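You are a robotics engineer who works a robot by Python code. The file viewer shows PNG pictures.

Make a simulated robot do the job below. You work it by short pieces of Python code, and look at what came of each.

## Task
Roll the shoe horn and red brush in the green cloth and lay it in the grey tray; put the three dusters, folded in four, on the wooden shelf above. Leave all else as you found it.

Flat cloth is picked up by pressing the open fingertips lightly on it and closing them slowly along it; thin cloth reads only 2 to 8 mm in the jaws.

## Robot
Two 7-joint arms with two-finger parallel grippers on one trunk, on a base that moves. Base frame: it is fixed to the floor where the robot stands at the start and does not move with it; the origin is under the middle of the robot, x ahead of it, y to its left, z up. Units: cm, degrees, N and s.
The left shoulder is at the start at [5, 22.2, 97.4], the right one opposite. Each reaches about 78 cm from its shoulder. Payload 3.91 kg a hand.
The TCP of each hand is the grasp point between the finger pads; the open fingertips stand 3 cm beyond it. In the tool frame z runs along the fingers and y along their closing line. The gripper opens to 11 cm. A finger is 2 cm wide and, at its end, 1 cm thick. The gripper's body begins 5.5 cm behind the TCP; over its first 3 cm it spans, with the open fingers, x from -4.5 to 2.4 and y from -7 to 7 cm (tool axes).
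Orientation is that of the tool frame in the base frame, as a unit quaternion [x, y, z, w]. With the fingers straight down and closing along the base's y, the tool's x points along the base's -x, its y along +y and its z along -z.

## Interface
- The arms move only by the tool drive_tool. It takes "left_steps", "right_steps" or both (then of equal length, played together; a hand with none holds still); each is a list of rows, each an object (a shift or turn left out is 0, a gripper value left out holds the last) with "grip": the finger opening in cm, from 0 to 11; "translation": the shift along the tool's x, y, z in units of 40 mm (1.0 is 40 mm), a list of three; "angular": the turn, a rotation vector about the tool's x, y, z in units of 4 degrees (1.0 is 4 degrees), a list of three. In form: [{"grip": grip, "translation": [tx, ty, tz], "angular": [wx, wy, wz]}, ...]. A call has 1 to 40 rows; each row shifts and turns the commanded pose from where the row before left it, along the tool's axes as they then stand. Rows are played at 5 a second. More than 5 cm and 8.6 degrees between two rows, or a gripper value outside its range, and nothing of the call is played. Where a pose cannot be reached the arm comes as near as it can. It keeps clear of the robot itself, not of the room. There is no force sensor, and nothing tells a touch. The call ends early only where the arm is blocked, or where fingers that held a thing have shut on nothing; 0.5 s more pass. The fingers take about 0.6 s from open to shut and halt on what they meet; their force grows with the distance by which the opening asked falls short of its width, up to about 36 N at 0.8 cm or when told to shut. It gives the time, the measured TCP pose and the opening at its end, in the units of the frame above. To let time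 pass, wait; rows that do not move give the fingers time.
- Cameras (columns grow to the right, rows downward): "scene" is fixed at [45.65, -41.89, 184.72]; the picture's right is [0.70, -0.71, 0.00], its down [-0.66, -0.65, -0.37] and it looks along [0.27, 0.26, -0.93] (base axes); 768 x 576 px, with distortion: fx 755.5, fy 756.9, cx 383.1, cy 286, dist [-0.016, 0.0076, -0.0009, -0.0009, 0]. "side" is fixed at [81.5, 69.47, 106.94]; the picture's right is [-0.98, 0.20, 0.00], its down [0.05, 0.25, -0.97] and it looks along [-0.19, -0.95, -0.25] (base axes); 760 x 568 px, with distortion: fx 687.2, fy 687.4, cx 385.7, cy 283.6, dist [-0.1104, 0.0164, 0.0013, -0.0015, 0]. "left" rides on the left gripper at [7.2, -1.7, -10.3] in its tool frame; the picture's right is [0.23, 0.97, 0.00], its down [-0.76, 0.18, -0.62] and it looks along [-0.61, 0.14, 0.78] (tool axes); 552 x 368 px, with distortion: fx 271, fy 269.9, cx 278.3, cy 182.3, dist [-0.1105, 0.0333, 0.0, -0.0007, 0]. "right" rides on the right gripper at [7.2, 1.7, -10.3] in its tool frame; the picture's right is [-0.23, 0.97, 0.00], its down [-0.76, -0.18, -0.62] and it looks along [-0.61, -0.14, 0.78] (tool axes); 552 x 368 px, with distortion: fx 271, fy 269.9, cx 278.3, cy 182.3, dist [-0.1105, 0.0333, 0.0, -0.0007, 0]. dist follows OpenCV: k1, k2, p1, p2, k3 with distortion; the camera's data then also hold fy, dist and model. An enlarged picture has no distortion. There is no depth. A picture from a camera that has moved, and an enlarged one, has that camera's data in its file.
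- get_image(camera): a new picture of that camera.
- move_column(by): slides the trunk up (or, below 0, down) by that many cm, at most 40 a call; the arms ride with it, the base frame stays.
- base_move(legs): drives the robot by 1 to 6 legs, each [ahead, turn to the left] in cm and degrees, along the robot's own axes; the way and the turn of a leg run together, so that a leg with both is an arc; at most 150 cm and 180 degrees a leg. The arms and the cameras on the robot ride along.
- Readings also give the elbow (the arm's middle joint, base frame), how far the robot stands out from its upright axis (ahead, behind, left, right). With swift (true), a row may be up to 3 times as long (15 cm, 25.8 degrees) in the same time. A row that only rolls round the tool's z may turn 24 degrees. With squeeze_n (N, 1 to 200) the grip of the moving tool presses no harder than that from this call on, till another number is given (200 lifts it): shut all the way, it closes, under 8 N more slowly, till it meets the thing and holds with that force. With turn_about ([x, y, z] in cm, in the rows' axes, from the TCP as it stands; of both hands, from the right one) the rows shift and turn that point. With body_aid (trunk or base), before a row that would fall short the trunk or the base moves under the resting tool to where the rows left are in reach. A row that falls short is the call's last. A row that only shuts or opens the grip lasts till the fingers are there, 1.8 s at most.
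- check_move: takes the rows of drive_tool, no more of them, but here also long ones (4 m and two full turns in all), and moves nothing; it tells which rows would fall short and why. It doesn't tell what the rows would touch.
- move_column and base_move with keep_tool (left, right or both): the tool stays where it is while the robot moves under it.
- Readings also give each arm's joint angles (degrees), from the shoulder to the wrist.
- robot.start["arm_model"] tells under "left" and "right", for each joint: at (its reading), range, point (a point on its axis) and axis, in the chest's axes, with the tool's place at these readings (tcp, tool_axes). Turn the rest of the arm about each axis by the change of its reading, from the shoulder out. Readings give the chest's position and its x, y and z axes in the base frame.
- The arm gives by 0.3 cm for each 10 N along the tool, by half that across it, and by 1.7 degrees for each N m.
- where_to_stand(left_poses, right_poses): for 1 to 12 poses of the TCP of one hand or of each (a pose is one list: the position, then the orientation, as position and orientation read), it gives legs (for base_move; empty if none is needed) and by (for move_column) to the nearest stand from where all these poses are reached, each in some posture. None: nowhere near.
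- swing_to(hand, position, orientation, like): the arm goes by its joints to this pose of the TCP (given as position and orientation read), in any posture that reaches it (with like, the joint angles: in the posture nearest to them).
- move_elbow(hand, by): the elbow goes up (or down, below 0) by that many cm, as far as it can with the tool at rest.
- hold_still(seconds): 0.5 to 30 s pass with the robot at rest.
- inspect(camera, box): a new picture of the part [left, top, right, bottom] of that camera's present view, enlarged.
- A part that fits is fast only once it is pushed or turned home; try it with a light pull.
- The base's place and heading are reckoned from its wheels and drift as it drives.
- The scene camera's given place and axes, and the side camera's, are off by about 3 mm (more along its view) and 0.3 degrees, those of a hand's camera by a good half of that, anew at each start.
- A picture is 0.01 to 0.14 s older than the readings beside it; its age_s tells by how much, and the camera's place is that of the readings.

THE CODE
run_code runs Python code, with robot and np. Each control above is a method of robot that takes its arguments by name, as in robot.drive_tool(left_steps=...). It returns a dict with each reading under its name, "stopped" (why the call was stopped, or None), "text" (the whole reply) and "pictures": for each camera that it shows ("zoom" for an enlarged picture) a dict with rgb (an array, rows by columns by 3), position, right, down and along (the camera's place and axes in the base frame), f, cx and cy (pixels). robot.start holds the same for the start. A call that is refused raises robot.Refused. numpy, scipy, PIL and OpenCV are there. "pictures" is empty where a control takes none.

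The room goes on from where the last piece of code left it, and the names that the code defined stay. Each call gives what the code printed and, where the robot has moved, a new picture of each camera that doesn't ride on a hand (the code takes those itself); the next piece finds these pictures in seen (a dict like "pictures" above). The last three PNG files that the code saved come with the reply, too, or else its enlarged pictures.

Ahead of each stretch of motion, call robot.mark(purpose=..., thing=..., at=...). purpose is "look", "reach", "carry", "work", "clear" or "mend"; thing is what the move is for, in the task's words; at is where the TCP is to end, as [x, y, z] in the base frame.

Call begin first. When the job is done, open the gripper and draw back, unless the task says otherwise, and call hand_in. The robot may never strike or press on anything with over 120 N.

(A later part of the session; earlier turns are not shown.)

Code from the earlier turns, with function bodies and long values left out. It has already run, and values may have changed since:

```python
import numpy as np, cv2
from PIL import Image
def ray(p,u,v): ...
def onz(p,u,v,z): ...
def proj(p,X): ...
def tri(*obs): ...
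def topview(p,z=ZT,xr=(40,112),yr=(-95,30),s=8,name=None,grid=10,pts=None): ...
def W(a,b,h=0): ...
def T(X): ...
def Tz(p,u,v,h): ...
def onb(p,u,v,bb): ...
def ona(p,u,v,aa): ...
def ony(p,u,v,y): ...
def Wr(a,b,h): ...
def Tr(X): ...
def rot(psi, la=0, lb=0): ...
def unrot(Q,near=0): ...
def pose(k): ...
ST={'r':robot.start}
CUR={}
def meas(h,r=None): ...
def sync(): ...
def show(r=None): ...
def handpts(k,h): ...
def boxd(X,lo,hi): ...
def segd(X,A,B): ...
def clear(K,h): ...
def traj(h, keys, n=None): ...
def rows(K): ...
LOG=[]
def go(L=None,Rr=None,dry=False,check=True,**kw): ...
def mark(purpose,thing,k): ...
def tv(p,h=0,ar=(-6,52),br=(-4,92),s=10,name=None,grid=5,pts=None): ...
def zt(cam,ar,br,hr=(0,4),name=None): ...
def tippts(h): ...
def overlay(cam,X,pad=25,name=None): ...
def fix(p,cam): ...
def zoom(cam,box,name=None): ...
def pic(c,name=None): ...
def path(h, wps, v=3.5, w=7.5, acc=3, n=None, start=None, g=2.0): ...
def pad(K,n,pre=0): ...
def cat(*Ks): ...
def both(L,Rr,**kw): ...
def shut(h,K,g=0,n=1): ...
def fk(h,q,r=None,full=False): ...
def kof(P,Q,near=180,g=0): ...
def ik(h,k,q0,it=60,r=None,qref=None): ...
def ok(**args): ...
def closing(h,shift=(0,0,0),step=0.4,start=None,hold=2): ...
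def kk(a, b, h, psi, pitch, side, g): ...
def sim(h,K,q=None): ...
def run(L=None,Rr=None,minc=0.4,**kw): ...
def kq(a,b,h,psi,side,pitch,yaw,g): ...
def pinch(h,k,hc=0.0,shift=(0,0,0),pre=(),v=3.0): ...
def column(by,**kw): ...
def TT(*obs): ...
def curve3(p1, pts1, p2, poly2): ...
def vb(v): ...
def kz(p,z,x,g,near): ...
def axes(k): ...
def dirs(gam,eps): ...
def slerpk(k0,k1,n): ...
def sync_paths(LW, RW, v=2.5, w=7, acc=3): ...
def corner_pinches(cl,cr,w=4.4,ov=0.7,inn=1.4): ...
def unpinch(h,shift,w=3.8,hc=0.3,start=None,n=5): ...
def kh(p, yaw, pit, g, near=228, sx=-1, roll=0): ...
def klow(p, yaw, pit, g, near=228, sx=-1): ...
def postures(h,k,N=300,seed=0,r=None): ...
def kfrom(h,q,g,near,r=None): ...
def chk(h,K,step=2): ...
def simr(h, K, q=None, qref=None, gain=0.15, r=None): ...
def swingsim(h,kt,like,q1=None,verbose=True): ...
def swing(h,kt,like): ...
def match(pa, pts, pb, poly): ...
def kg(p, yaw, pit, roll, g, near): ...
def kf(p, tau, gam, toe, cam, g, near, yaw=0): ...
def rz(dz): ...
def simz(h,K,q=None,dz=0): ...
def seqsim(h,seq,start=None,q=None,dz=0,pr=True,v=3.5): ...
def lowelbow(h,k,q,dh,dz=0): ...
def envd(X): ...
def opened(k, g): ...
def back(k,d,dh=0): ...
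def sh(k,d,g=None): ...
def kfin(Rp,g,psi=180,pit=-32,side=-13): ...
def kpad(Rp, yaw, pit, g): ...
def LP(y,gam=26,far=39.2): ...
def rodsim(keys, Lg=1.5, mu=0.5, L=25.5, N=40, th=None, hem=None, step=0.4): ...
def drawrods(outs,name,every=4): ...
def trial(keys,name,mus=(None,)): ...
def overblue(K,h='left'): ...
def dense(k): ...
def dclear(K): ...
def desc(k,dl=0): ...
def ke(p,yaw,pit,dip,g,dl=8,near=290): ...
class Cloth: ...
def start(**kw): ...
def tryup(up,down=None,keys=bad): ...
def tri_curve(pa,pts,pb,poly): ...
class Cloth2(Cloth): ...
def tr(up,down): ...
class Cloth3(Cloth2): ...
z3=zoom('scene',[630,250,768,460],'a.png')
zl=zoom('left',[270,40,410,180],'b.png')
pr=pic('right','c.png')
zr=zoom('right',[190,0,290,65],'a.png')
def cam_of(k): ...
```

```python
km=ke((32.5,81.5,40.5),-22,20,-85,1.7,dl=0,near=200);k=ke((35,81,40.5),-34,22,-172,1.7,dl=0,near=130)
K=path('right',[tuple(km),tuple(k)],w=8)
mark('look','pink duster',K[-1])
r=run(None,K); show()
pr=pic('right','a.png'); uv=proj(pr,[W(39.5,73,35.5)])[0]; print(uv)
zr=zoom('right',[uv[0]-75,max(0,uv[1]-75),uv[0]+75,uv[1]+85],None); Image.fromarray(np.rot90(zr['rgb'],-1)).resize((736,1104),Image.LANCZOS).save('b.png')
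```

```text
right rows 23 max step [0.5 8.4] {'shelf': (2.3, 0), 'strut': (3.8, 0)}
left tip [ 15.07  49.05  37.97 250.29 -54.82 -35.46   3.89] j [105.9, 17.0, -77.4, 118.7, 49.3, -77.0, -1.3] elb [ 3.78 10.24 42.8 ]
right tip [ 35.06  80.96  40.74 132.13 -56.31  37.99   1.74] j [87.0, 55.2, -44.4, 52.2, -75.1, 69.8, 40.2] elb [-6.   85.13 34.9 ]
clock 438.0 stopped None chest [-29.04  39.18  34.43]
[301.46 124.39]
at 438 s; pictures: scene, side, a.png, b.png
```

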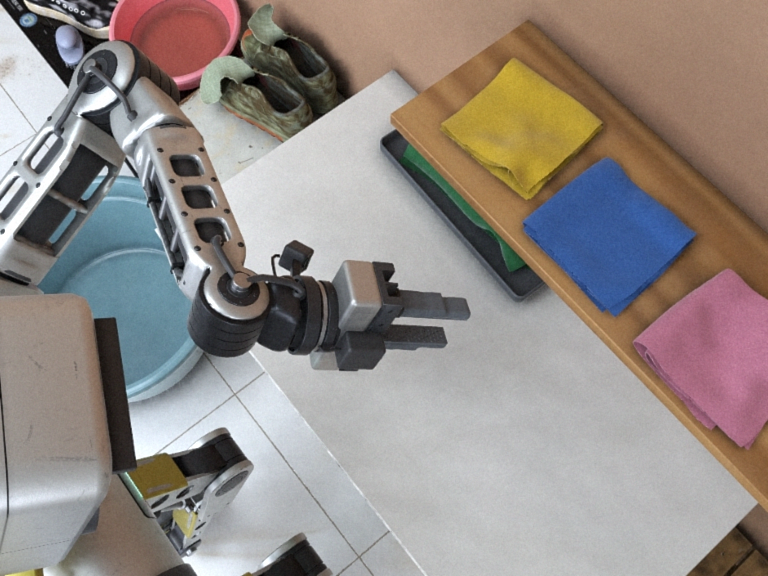

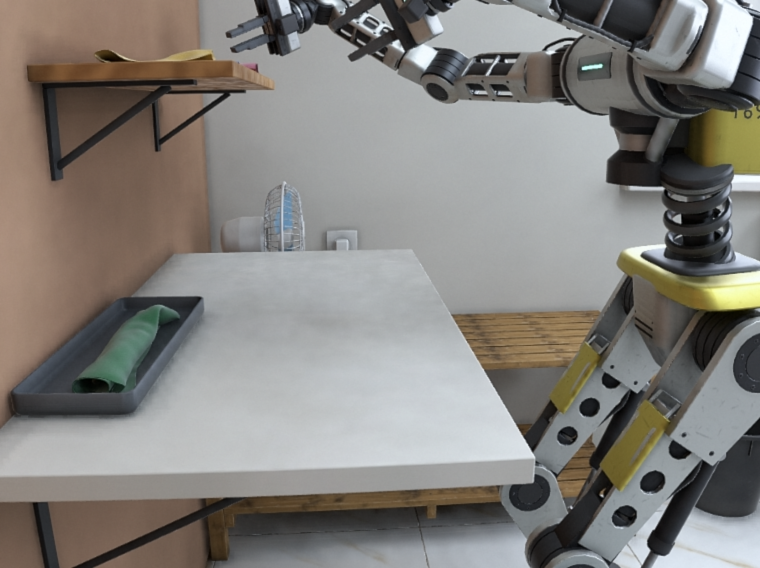

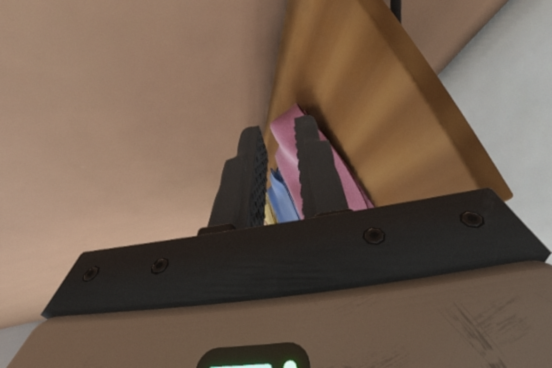

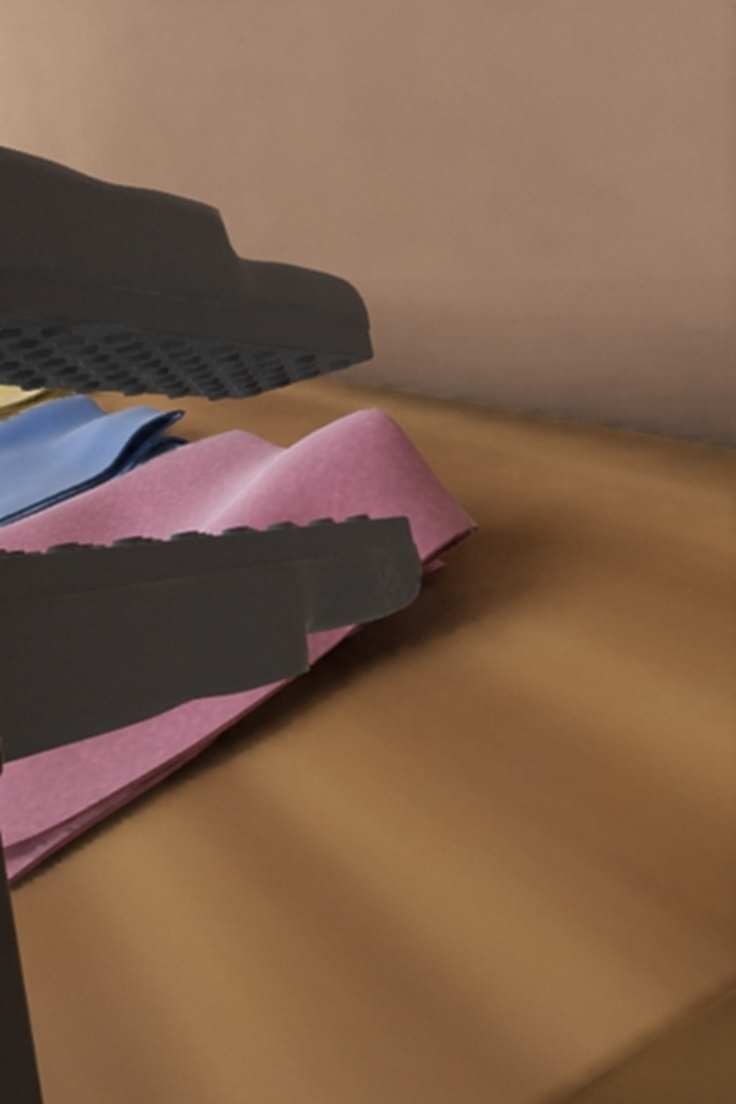

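```python
zq=zoom('right',[262,85,345,165],None); Image.fromarray(np.rot90(zq['rgb'],-1)).resize((736,1104),Image.LANCZOS).save('a.png')
def un(u,v): return (v/2,368-1-u/2)   # from the turned, doubled picture back to the zoom's pixels
print('cam',Tr(pr['position']))
for nm,uv in dict(top=(477,525),second=(443,565),hump=(375,410),e1=(360,628),e2=(290,685),e3=(200,755),e4=(15,880)).items():
    print(nm,[np.round(Tz(zr,*un(*uv),h),1).tolist() for h in (34,34.6,35.5,36.5,37.9)])
```

```text
cam [28.63 94.29 45.22]
top [[43.3, 70.9, 34.0], [42.5, 72.2, 34.6], [41.4, 74.0, 35.5], [40.1, 76.1, 36.5], [38.2, 79.0, 37.9]]
second [[41.6, 72.0, 34.0], [40.9, 73.2, 34.6], [39.8, 75.0, 35.5], [38.7, 77.0, 36.5], [37.1, 79.8, 37.9]]
hump [[47.6, 59.9, 34.0], [46.6, 61.8, 34.6], [45.0, 64.5, 35.5], [43.3, 67.6, 36.5], [41.0, 71.9, 37.9]]
e1 [[38.7, 73.0, 34.0], [38.2, 74.2, 34.6], [37.4, 75.9, 35.5], [36.5, 77.8, 36.5], [35.2, 80.4, 37.9]]
e2 [[36.5, 73.9, 34.0], [36.1, 75.0, 34.6], [35.5, 76.6, 35.5], [34.8, 78.4, 36.5], [33.8, 81.0, 37.9]]
e3 [[34.1, 74.8, 34.0], [33.8, 75.8, 34.6], [33.4, 77.4, 35.5], [32.9, 79.1, 36.5], [32.2, 81.6, 37.9]]
e4 [[30.1, 75.8, 34.0], [30.0, 76.8, 34.6], [29.9, 78.3, 35.5], [29.7, 79.9, 36.5], [29.6, 82.2, 37.9]]
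at 438 s; pictures: a.png
```

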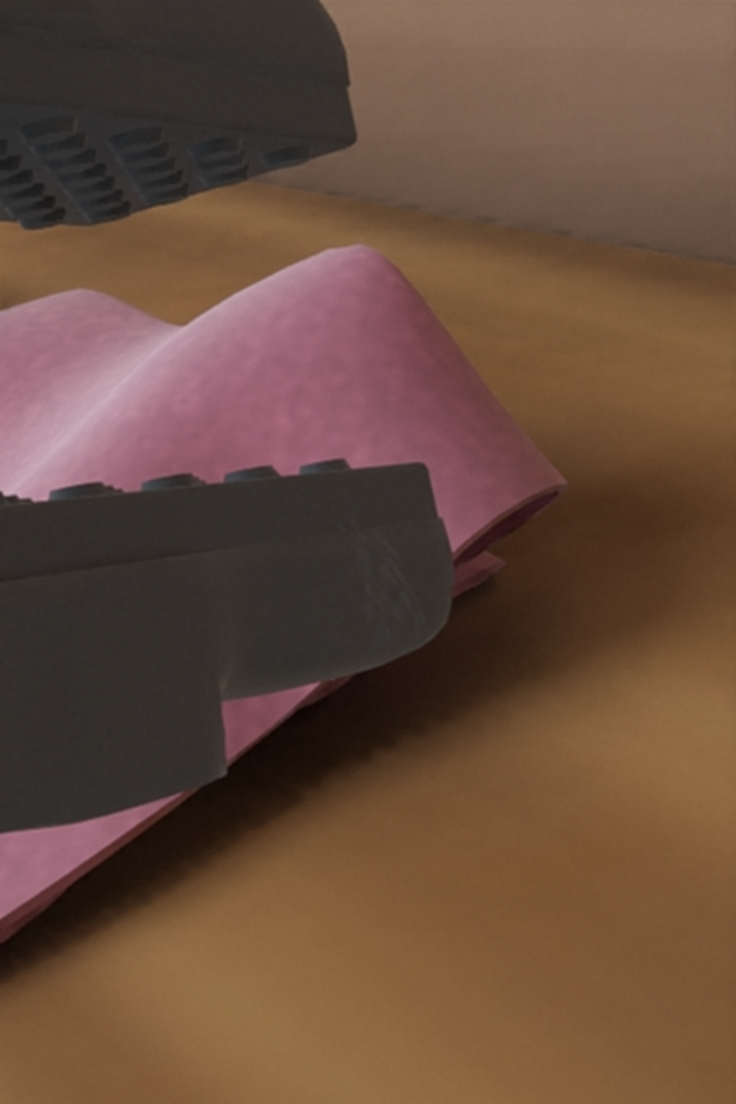

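```python
from scipy.spatial.transform import Rotation as R_
def moved(p,r_old,h='right'):
    r0=ST['r'];Q0=R_.from_quat(r0[h+'_orientation']);Q1=R_.from_quat(r_old[h+'_orientation']);D=Q1*Q0.inv();q=dict(p)
    q['position']=np.array(r_old[h+'_position'])+D.apply(np.array(p['position'])-np.array(r0[h+'_position']))
    for k_ in('right','down','along'): q[k_]=D.apply(p[k_])
    return q
idx={round(r_['clock'],1):r_ for _,r_ in LOG}
p_laid=moved(pr,idx[419.1]);p_over=moved(pr,idx[422.2]);p_up=moved(pr,idx[426.4])
zl_=zoom('left',[275,75,365,165],'a.png')
sil=[(0,262),(25,238),(60,220),(83,208),(88,195),(110,180),(123,163),(128,140),(130,122)]
print([Tr(p_['position']) for p_ in(p_laid,p_over,p_up)])
for x in tri_curve(zl_,[(150,245),(175,218),(200,195),(238,180),(262,160),(280,141)],p_laid,sil): print('L-laid',x)
for x in tri_curve(p_over,[(135,240),(160,215),(180,200),(200,178),(220,163)],p_laid,sil): print('over-laid',x)
print('laid at 34.2',[np.round(Tz(p_laid,*uv,34.2),1).tolist() for uv in sil])
for P_ in [(41.5,71.3,37.3),(41.6,72,34.1),(38.7,73,34.1),(36.5,73.9,34.1)]: print(P_,np.round(proj(p_laid,[W(*P_)])[0]),np.round(proj(zl_,[W(*P_)])[0]),np.round(proj(p_over,[W(*P_)])[0]),np.round(proj(p_up,[W(*P_)])[0]))
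```

```text
[array([21.19, 55.65, 44.82]), array([23.6 , 66.38, 44.23]), array([22.95, 65.59, 42.16])]
L-laid ([32.3, 74.4, 34.0], 0.01)
L-laid ([34.0, 74.4, 34.1], 0.0)
L-laid ([36.1, 74.8, 34.2], 0.0)
L-laid ([36.9, 73.6, 35.3], 0.01)
L-laid ([36.9, 71.6, 35.9], 0.01)
L-laid ([38.2, 71.6, 36.0], 0.02)
over-laid ([31.6, 75.7, 33.3], 0.23)
over-laid ([33.6, 75.7, 33.2], 0.0)
over-laid ([35.2, 75.6, 33.5], 0.02)
over-laid ([36.3, 74.4, 34.6], 0.01)
over-laid ([40.2, 75.3, 33.8], 0.0)
laid at 34.2 [[31.1, 74.3, 34.2], [32.8, 73.8, 34.2], [36.0, 74.9, 34.2], [38.9, 75.8, 34.2], [39.4, 74.6, 34.2], [42.8, 74.9, 34.2], [44.8, 73.8, 34.2], [44.7, 71.0, 34.2], [44.3, 68.7, 34.2]]
(41.5, 71.3, 37.3) [140. 171.] [346. 106.] [265. 110.] [206. 104.]
(41.6, 72, 34.1) [106. 161.] [280.  74.] [226. 117.] [164. 115.]
(38.7, 73, 34.1) [ 84. 185.] [240. 130.] [209. 143.] [152. 146.]
(36.5, 73.9, 34.1) [ 64. 207.] [208. 175.] [194. 169.] [143. 175.]
at 438 s; pictures: a.png
```

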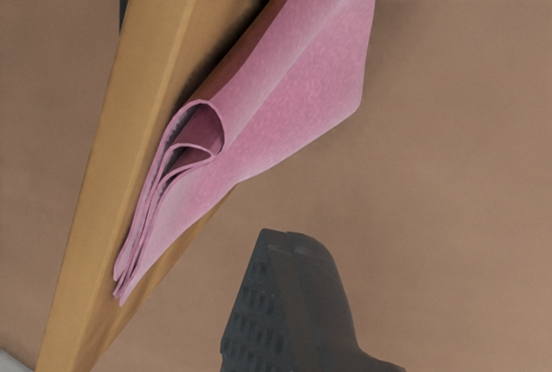

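```python
def kpat(c,yaw=-34,pit=33,g=0):
    y=np.radians(yaw);hd=np.array([np.cos(y),np.sin(y),0])
    return ke(np.array(c,float)+0.72*hd+[0,0,0.69],yaw,pit,-180,g,dl=0,near=125)
PW=[tuple(kpat((39.3,74.3,39.0),pit=31))+(2.0,),tuple(kpat((40.3,71.8,37.5)))+(1.0,),tuple(kpat((40.4,70.4,36.1)))+(0.7,),tuple(kpat((40.4,70.1,34.55)))+(0.5,)]
K1=path('right',PW,acc=2,g=0.8)
K2=path('right',[tuple(kpat((40.4,72.0,34.55)))+(0.45,)],start=K1[-1],acc=1.5)
K3=path('right',[tuple(kpat((40.2,72.3,36.5)))+(1.0,),tuple(kpat((36.5,76.5,41),pit=30))+(2.5,)],start=K2[-1],acc=2)
K=cat(K1,K2,K3);go(None,K,dry=True)
print(np.round(sim('right',K)[::3]).astype(int))
print([round(float(X[nf:,2].min()),1) for X,nf in map(dense,K)]);print(dclear(K))
X,nf=dense(K1[-1]);i=X[nf:,2].argsort()[:6];print(X[nf:][i].round(1))
```

```text
right rows 29 max step [2.5 3.3] {'shelf': (0.7, 16), 'strut': (3.0, 16)}
every row is in reach
[[ 86  56 -44  53 -75  69  40   0  -6  85  35  18  92  49]
 [ 92  48 -49  47 -81  71  49   0  -3  83  36  21  88  50]
 [ 95  41 -53  42 -85  71  54   0  -1  80  38  25  84  51]
 [ 94  39 -54  44 -86  70  57   0   0  79  37  26  82  50]
 [ 92  40 -55  48 -87  67  59   0   0  79  36  26  80  49]
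 [ 90  41 -55  50 -87  66  60   0  -1  80  35  26  80  47]
 [ 90  41 -54  50 -86  66  59   0  -1  80  35  26  81  47]
 [ 90  41 -54  47 -86  67  56   0  -1  80  36  26  82  47]
 [ 91  41 -54  46 -86  68  56   0  -1  80  36  26  82  48]
 [ 95  44 -53  46 -84  72  56   0  -2  81  38  23  85  51]]
[38.5, 38.7, 39.0, 39.3, 39.5, 39.6, 39.4, 39.1, 38.7, 38.3, 37.8, 37.3, 36.8, 36.4, 35.9, 35.5, 35.4, 35.4, 35.4, 35.4, 35.4, 35.4, 35.4, 35.6, 36.3, 37.3, 38.5, 39.9, 41.0, 41.4]
[(4.87, 5.02), (4.95, 4.98), (5.14, 5.2), (5.27, 5.53), (5.28, 5.72), (5.15, 5.76), (4.88, 5.65), (4.45, 5.35), (3.92, 4.92), (3.43, 4.45), (2.96, 3.98), (2.48, 3.51), (2.01, 3.03), (1.54, 2.56), (1.07, 2.09), (0.72, 1.74), (0.6, 1.62), (0.6, 1.62), (0.6, 1.62), (0.6, 1.62), (0.6, 1.62), (0.6, 1.62), (0.6, 1.62), (0.79, 1.81), (1.45, 2.47), (2.5, 3.53), (3.78, 4.73), (5.29, 6.06), (6.57, 7.16), (7.02, 7.55)]
[[31.5 73.5 35.4]
 [32.1 74.5 35.4]
 [32.7 75.3 35.4]
 [33.3 76.1 35.4]
 [34.  77.3 35.4]
 [32.4 74.3 35.8]]
at 438 s; pictures: scene, side
```

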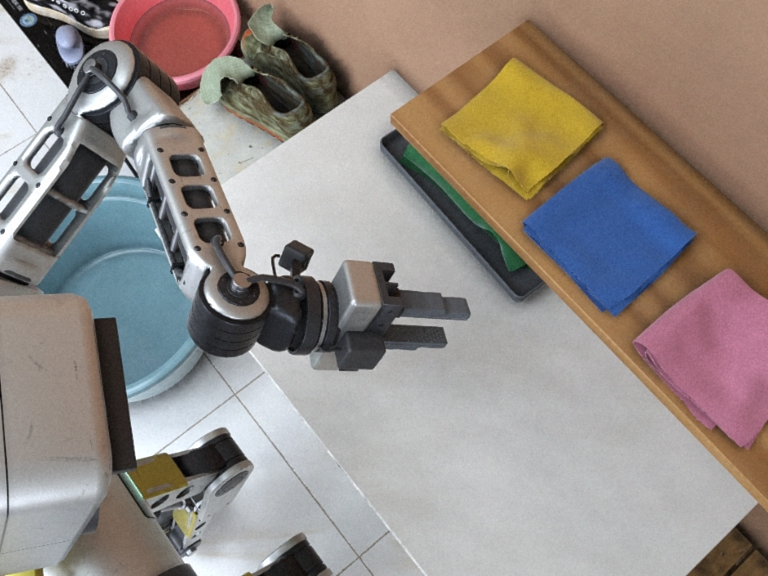

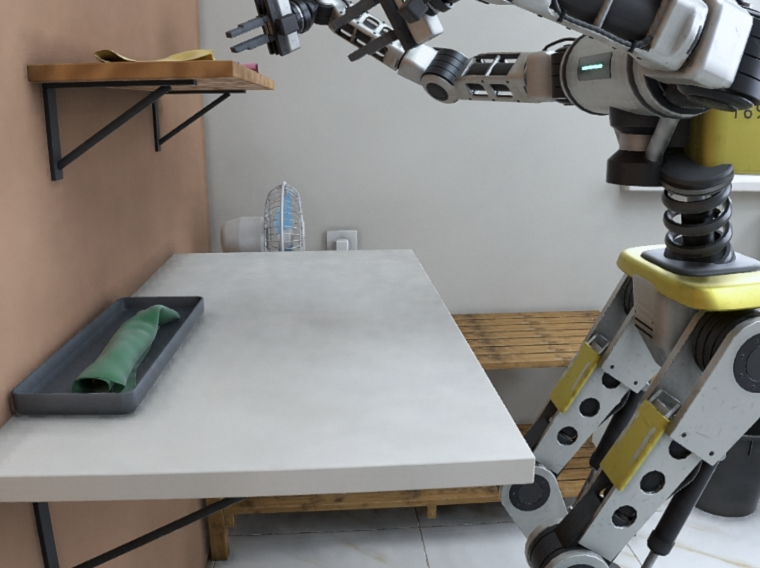

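```python
PW=[tuple(kpat((39.3,74.3,39.0),pit=32))+(2.0,),tuple(kpat((40.3,71.8,37.5),pit=35))+(1.0,),tuple(kpat((40.4,70.4,36.1),pit=35))+(0.7,),tuple(kpat((40.4,70.1,35.1),pit=35))+(0.5,)]
K1=path('right',PW,acc=2,g=0.8)
mark('mend','pink duster',K1[-1])
r=run(None,K1,minc=0.2); show(); print(CUR['right'].round(2))
def look3():
    global pr,zq,zl,z3
    pr=pic('right'); zq=zoom('right',[215,45,375,215],None); Image.fromarray(np.rot90(zq['rgb'],-1)).resize((736,1104),Image.LANCZOS).save('a.png')
    zl=zoom('left',[275,45,385,165],'b.png'); z3=zoom('scene',[630,250,768,460],'c.png')
look3()
```

```text
right rows 15 max step [2.2 3.4] {'shelf': (1.3, 15), 'strut': (3.9, 15)}
left tip [ 15.06  49.04  37.98 250.29 -54.82 -35.46   3.89] j [105.9, 17.0, -77.4, 118.7, 49.3, -77.0, -1.3] elb [ 3.78 10.24 42.8 ]
right tip [ 41.07  69.69  36.09 124.04 -45.99  30.91   0.  ] j [92.0, 39.3, -55.4, 47.3, -87.3, 68.1, 59.6] elb [-0.16 79.03 36.4 ]
clock 441.2 stopped None chest [-29.05  39.18  34.43]
[ 41.    69.7   35.79 124.   -45.6   30.76   0.  ]
at 441 s; pictures: scene, side, a.png, b.png, c.png
```

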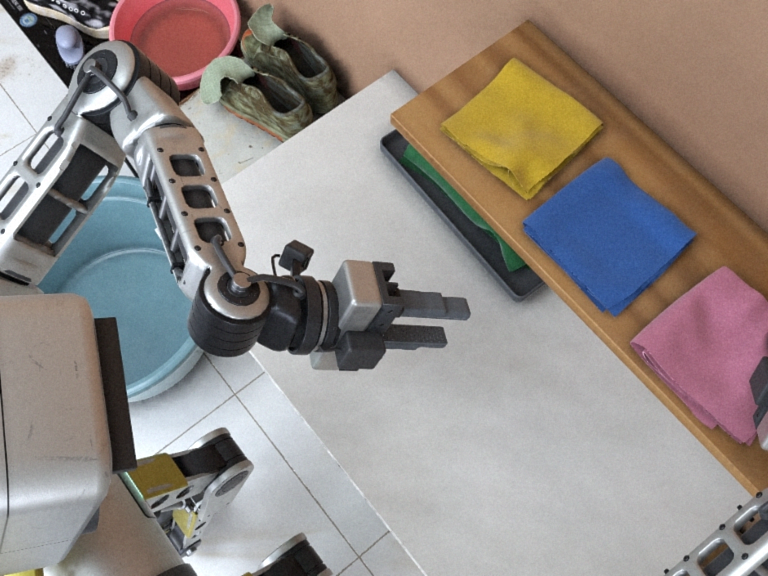

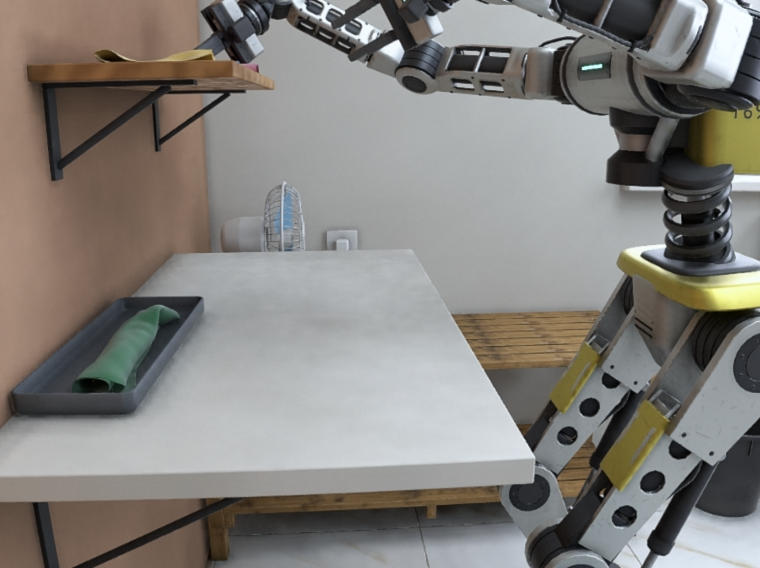

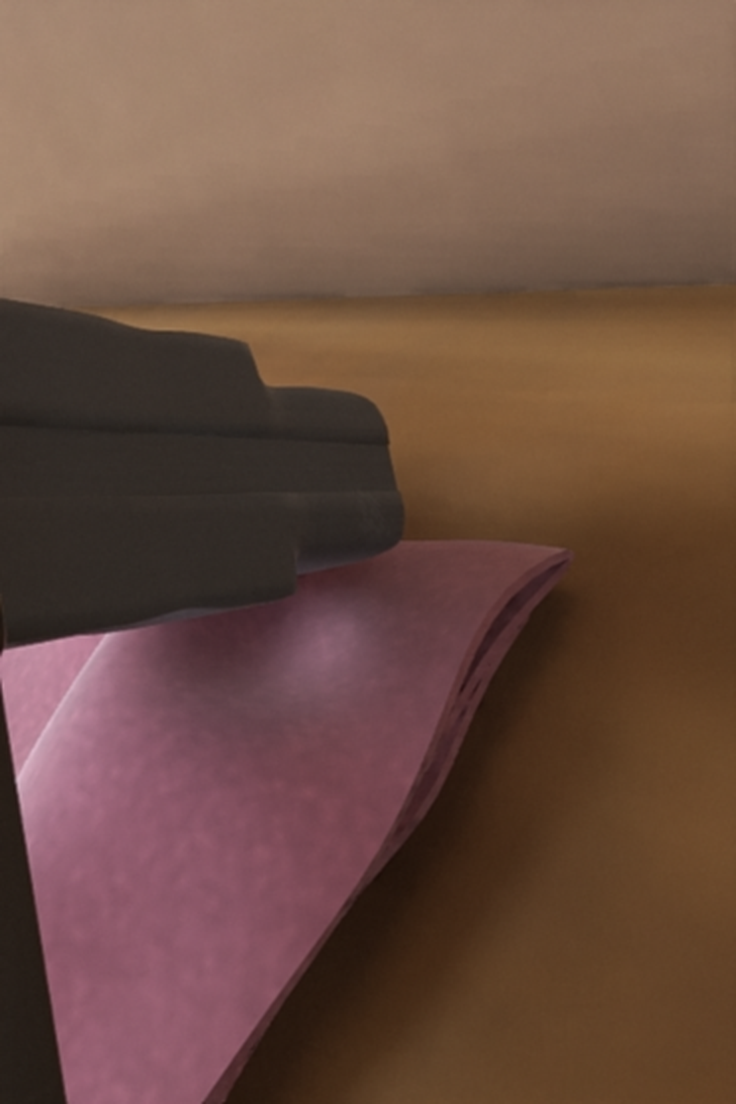

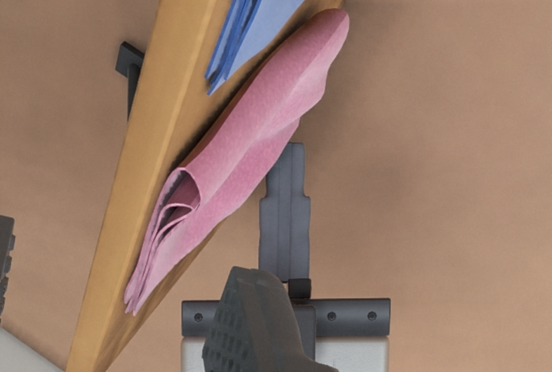

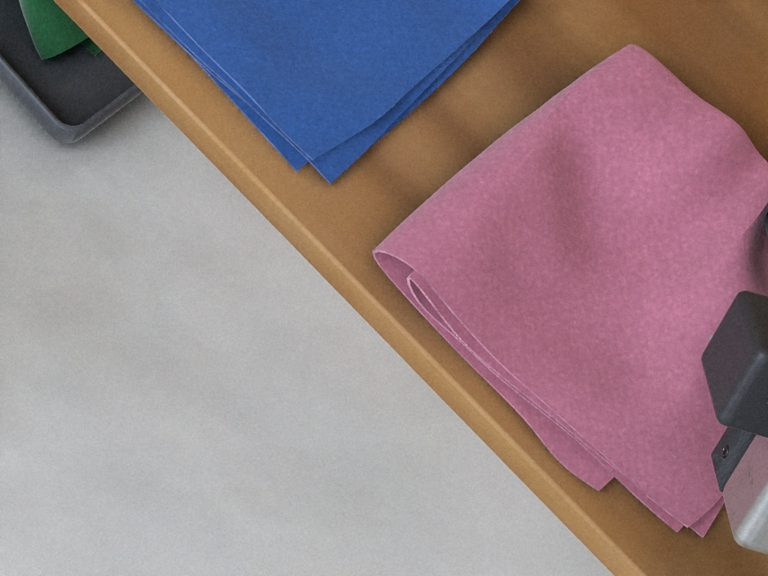

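```python
print([np.round(Tz(zq,*un(570,553),h),1).tolist() for h in (34.6,35.2,35.8)])
K2=path('right',[tuple(kpat((40.4,70.15,34.75),pit=35))+(0.4,),tuple(kpat((40.4,72.0,34.7),pit=35))+(0.45,)],acc=1.5)
K3=path('right',[tuple(kpat((40.2,72.3,36.5),pit=35))+(1.0,),tuple(kpat((38.0,75.0,40.5),pit=32))+(2.2,)],start=K2[-1],acc=2)
mark('mend','pink duster',K2[-1])
r=run(None,cat(K2,K3),minc=0.2); show()
look3()
```

```text
[[42.1, 72.5, 34.6], [41.5, 73.3, 35.2], [41.0, 74.0, 35.8]]
right rows 14 max step [1.9 1.1] {'shelf': (0.9, 7), 'strut': (3.6, 3)}
left tip [ 15.07  49.06  37.98 250.29 -54.82 -35.46   3.89] j [105.9, 17.0, -77.4, 118.7, 49.3, -77.0, -1.3] elb [ 3.78 10.24 42.8 ]
right tip [ 38.61  74.58  41.49 124.1  -48.23  32.45   0.  ] j [97.8, 42.5, -53.1, 42.7, -84.9, 74.4, 54.9] elb [-1.51 80.39 38.8 ]
clock 444.5 stopped None chest [-29.05  39.19  34.43]
at 445 s; pictures: scene, side, a.png, b.png, c.png
```

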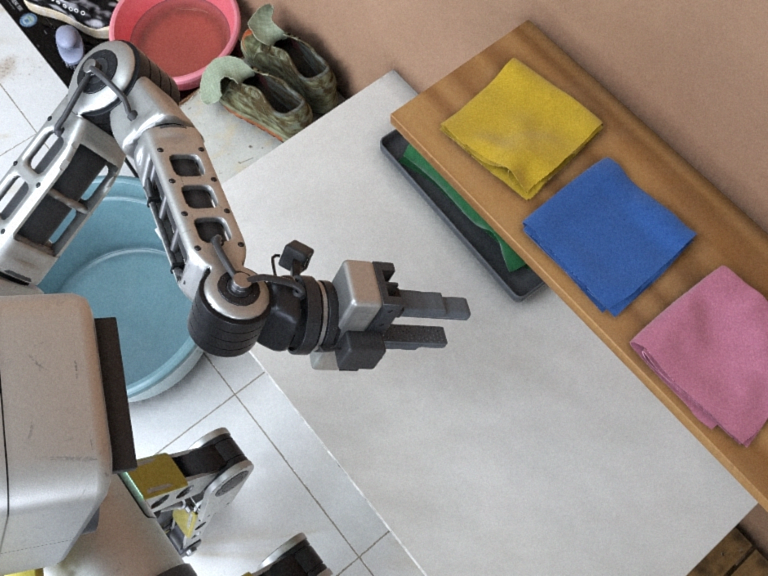

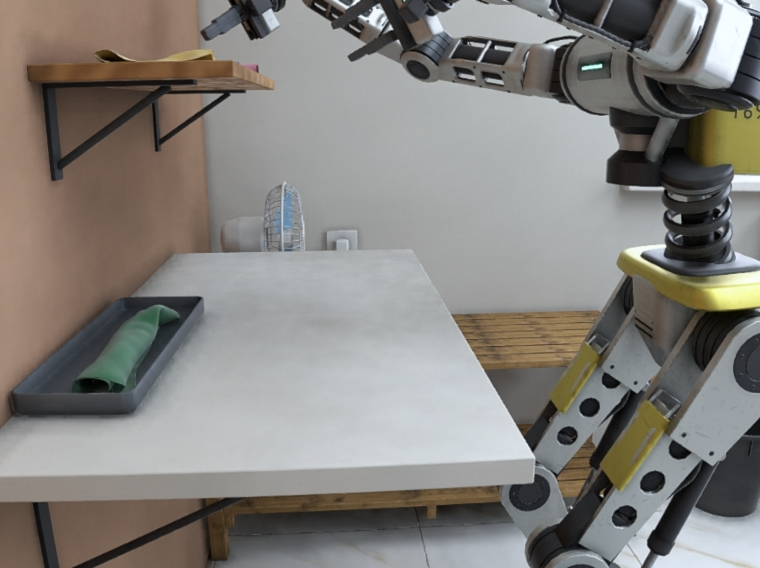

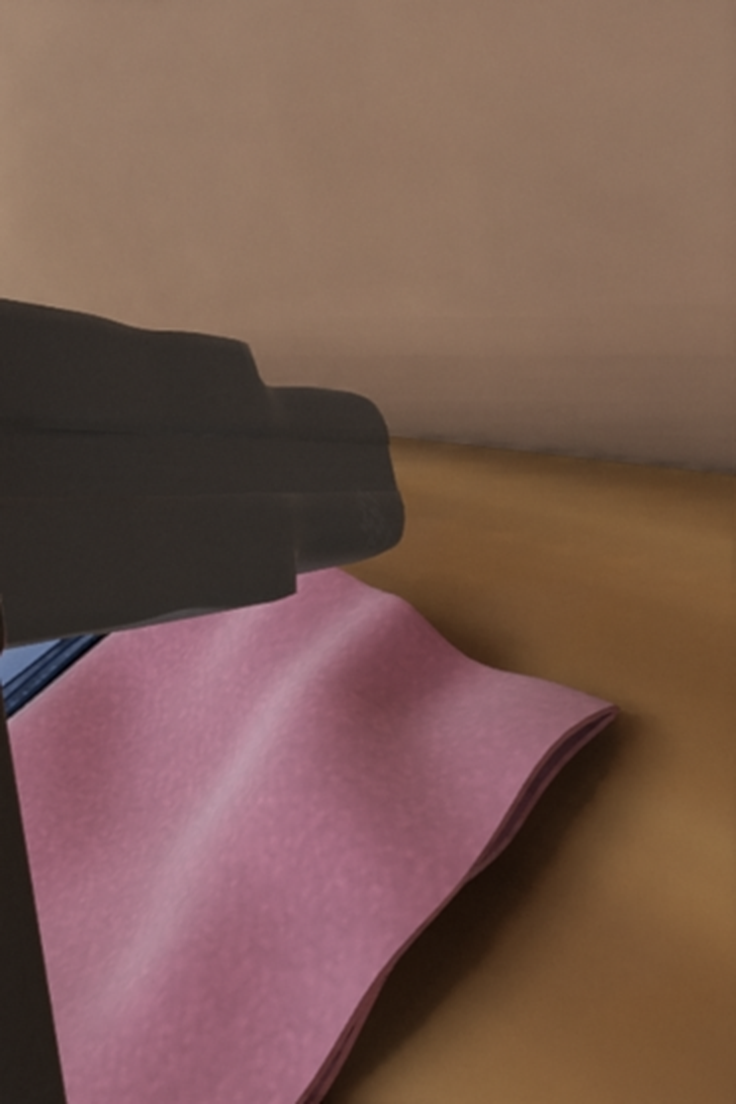

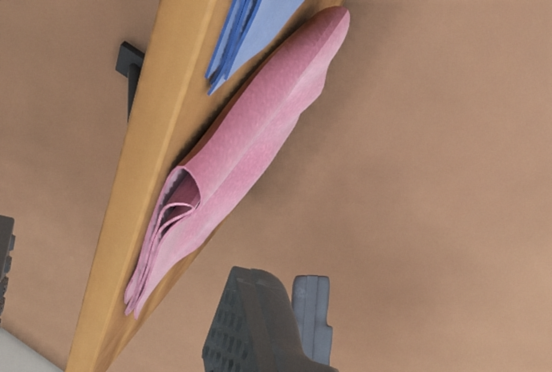

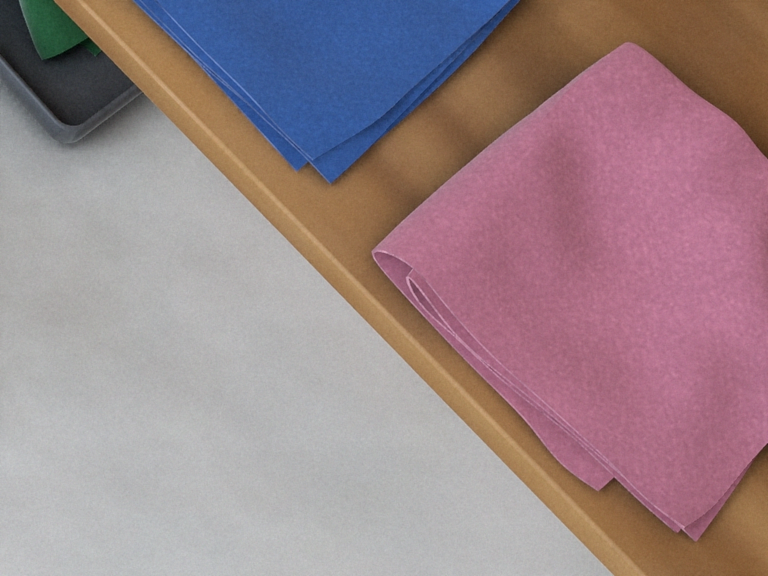

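```python
print('wave',TT((zl,323,92),(zq,*un(393,596))))
for x in tri_curve(zl,[(349,20),(338,45),(327,68),(323,92),(310,105),(298,118),(280,150),(250,190),(222,222)],zq,[un(340,568),un(393,596),un(430,625),un(470,658),un(540,680),un(615,708)]): print(x)
print('corner',[np.round(Tz(zq,*un(615,710),h),1).tolist() for h in (34.4,35,35.6)])
print('near loop top',np.round(ona(zl,202,195,28.7),1),np.round(ona(zl,192,172,28.7),1))
sc=pic('scene'); za=zoom('scene',[420,30,768,470],'a.png'); tv(sc,34.4,(24,50),(22,82),18,'b.png',5)
```

```text
wave (array([42.62, 66.94, 35.57]), [0.77, 0.77])
([43.4, 63.2, 34.9], 0.74)
([43.0, 64.2, 35.2], 0.56)
([42.5, 65.2, 35.5], 0.36)
([42.1, 66.2, 36.0], 0.33)
([41.7, 66.8, 36.1], 0.04)
([41.6, 67.8, 35.9], 0.01)
([41.2, 70.0, 35.9], 0.0)
([41.2, 74.0, 35.4], 0.0)
([40.1, 75.8, 35.6], 0.8)
corner [[41.9, 73.6, 34.4], [41.4, 74.2, 35.0], [41.0, 74.9, 35.6]]
near loop top [28.7 61.8 35.7] [28.7 60.9 34.9]
at 445 s; pictures: a.png, b.png
```

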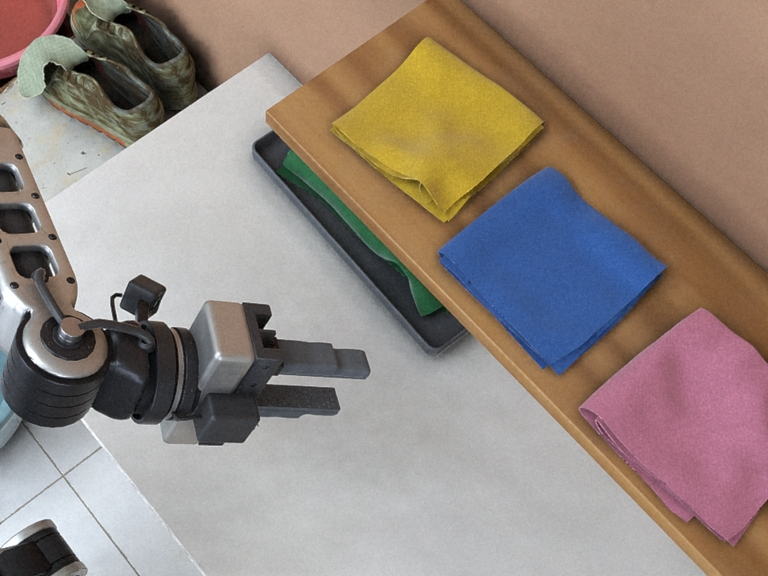

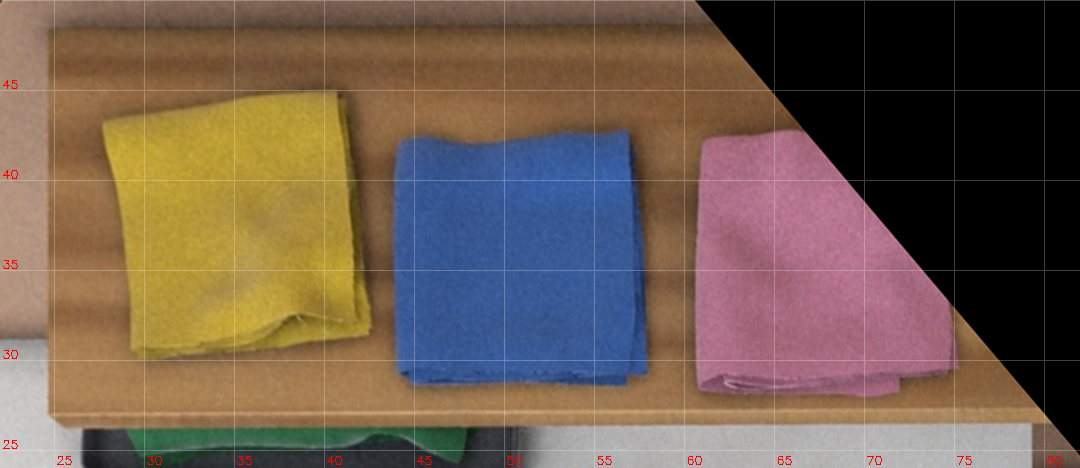

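```python
zy=zt('scene',(28,47),(26,45),(34,37),'a.png'); zs=zoom('side',[85,25,235,85],'b.png'); pl=pic('left'); zly=zoom('left',[290,0,460,60],'c.png')
```

```text
at 445 s; pictures: a.png, b.png, c.png
```

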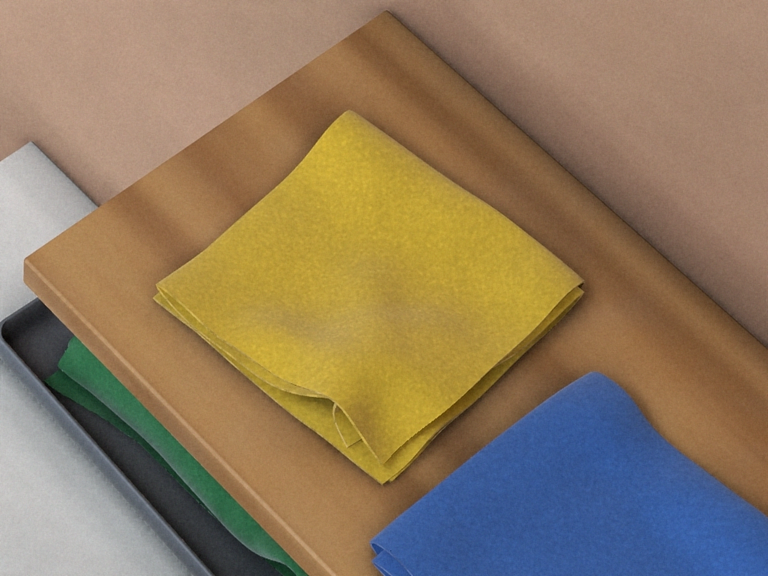

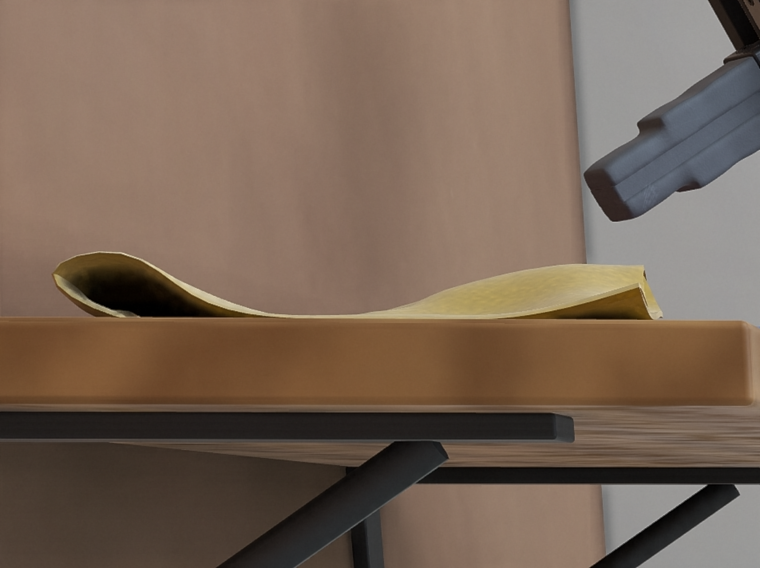

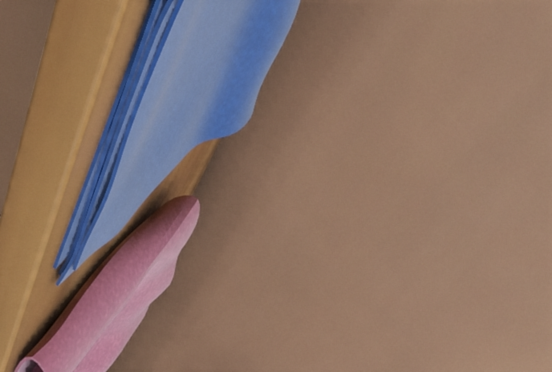

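```python
print('wrinkle',TT((zy,335,402),(zs,644,267)),'far loop',np.round(onb(zs,105,252,28.2),1),'near-left corner',TT((zy,156,283),(zs,639,285)))
print('blue far hump',np.round(ona(zly,243,128,41.8),1))
zg=zoom('side',[0,280,230,430],'a.png'); zg2=zoom('scene',[370,110,560,320],'b.png')
```

```text
wrinkle (array([31.68, 39.03, 36.11]), [0.01, 0.01]) far loop [41.8 28.2 35.5] near-left corner (array([30.32, 29.53, 34.98]), [0.01, 0.01])
blue far hump [41.8 57.4 35.9]
at 445 s; pictures: a.png, b.png
```

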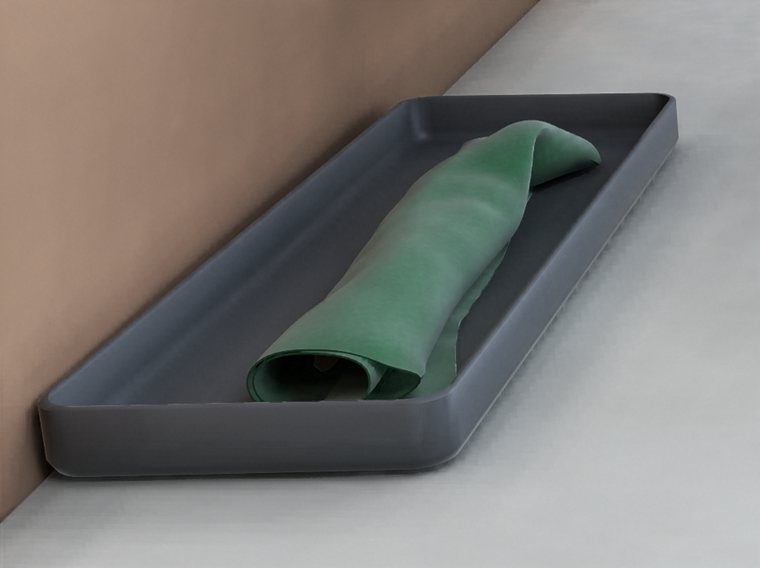

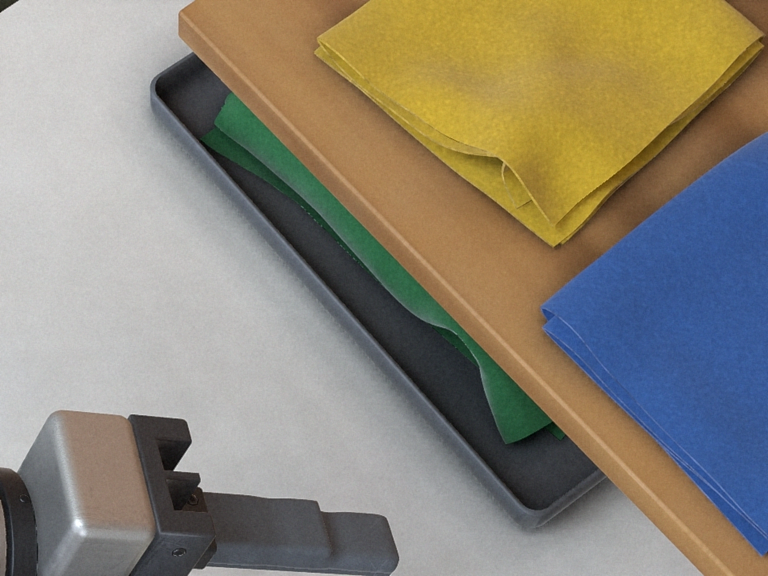

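```python
ke_=ke((16,77,42),-18,28,-180,4,dl=0,near=110)
K=path('right',[tuple(ke((28,77.5,43),-28,30,-180,2,dl=0,near=118)),tuple(ke_)],v=3.5)
go(None,K,dry=True);print(np.round(sim('right',K)[::2]).astype(int))
mark('clear','pink duster',K[-1])
r=run(None,K); show()
za=zoom('scene',[380,10,768,470],'a.png'); pr=pic('right','b.png')
```

```text
right rows 10 max step [3.4 2.8] {}
every row is in reach
[[ 97  43 -53  43 -85  74  55   0  -2  81  39  23  85  53]
 [ 96  48 -52  52 -84  74  60   0  -3  83  38  21  86  53]
 [ 92  61 -50  71 -83  73  70   0  -9  87  36  14  87  54]
 [ 88  75 -48  91 -81  69  82   0 -15  90  35   7  86  54]
 [ 85  89 -47 108 -80  64  93   0 -22  91  36   0  84  53]
 [ 85  94 -48 114 -79  62  97   0 -25  91  36  -2  83  52]]
right rows 10 max step [3.4 2.8] {}
left tip [ 15.08  49.05  37.97 250.29 -54.82 -35.46   3.89] j [105.9, 17.0, -77.4, 118.7, 49.3, -77.0, -1.3] elb [ 3.78 10.24 42.8 ]
right tip [ 16.08  77.03  42.15 108.05 -59.06  18.86   4.  ] j [84.2, 93.8, -46.4, 113.5, -79.9, 62.4, 96.7] elb [-24.54  91.16  35.8 ]
clock 447.0 stopped None chest [-29.04  39.19  34.43]
at 447 s; pictures: scene, side, a.png, b.png
```

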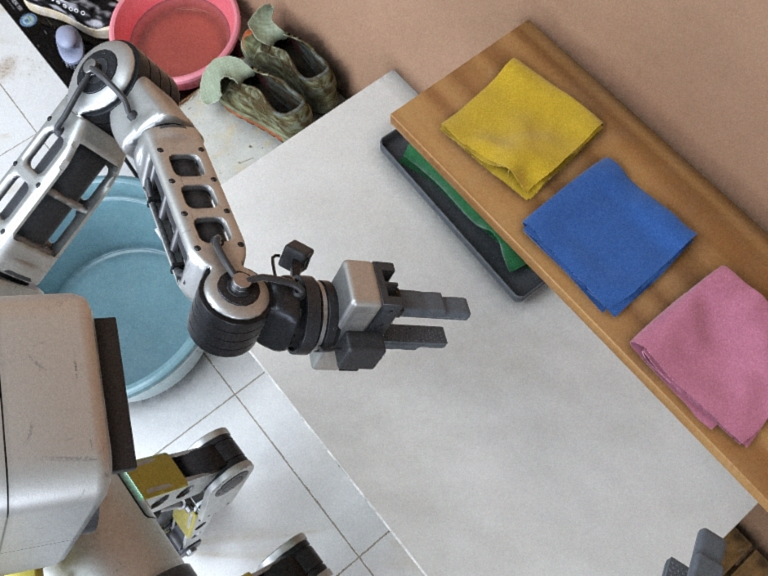

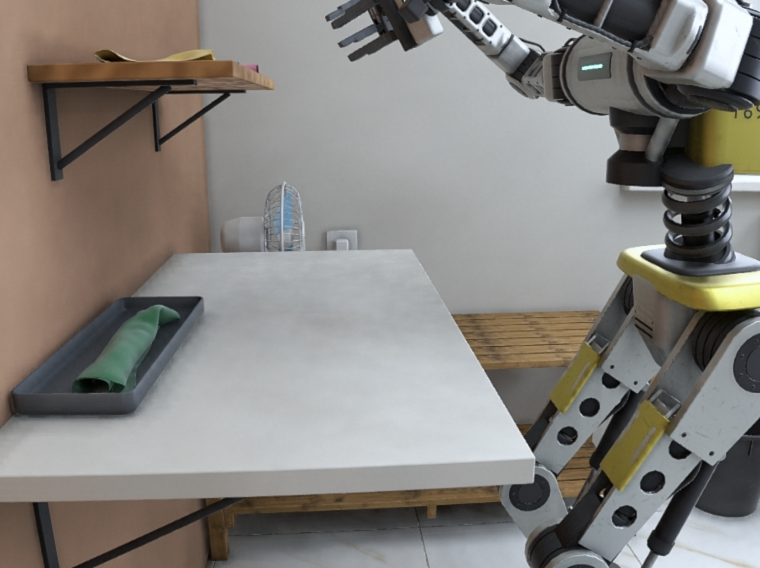

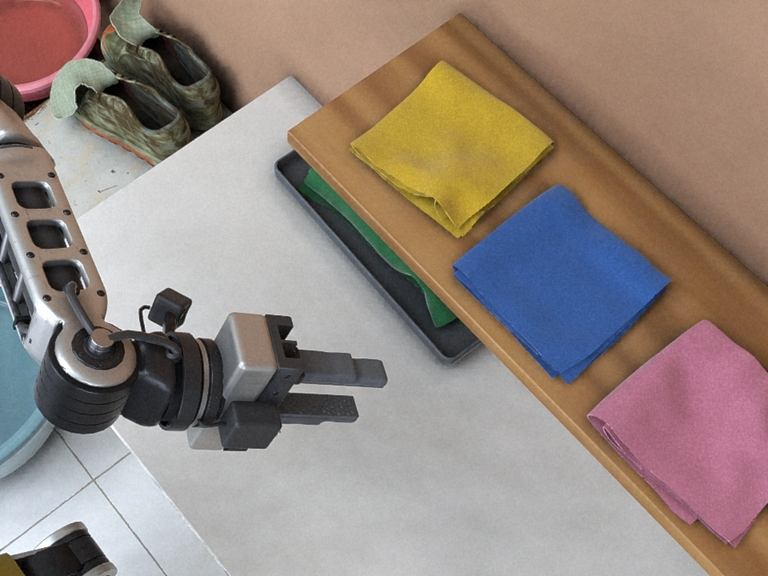

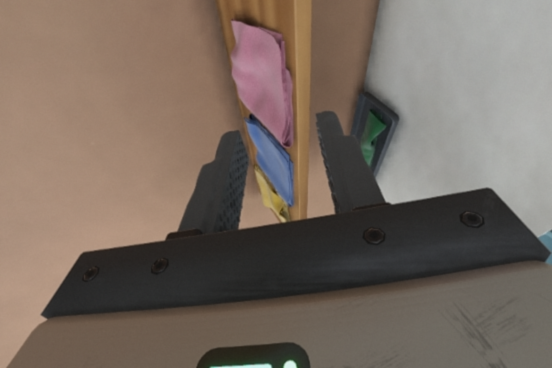

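Request:
hand_in()

```text
Handed in.
```

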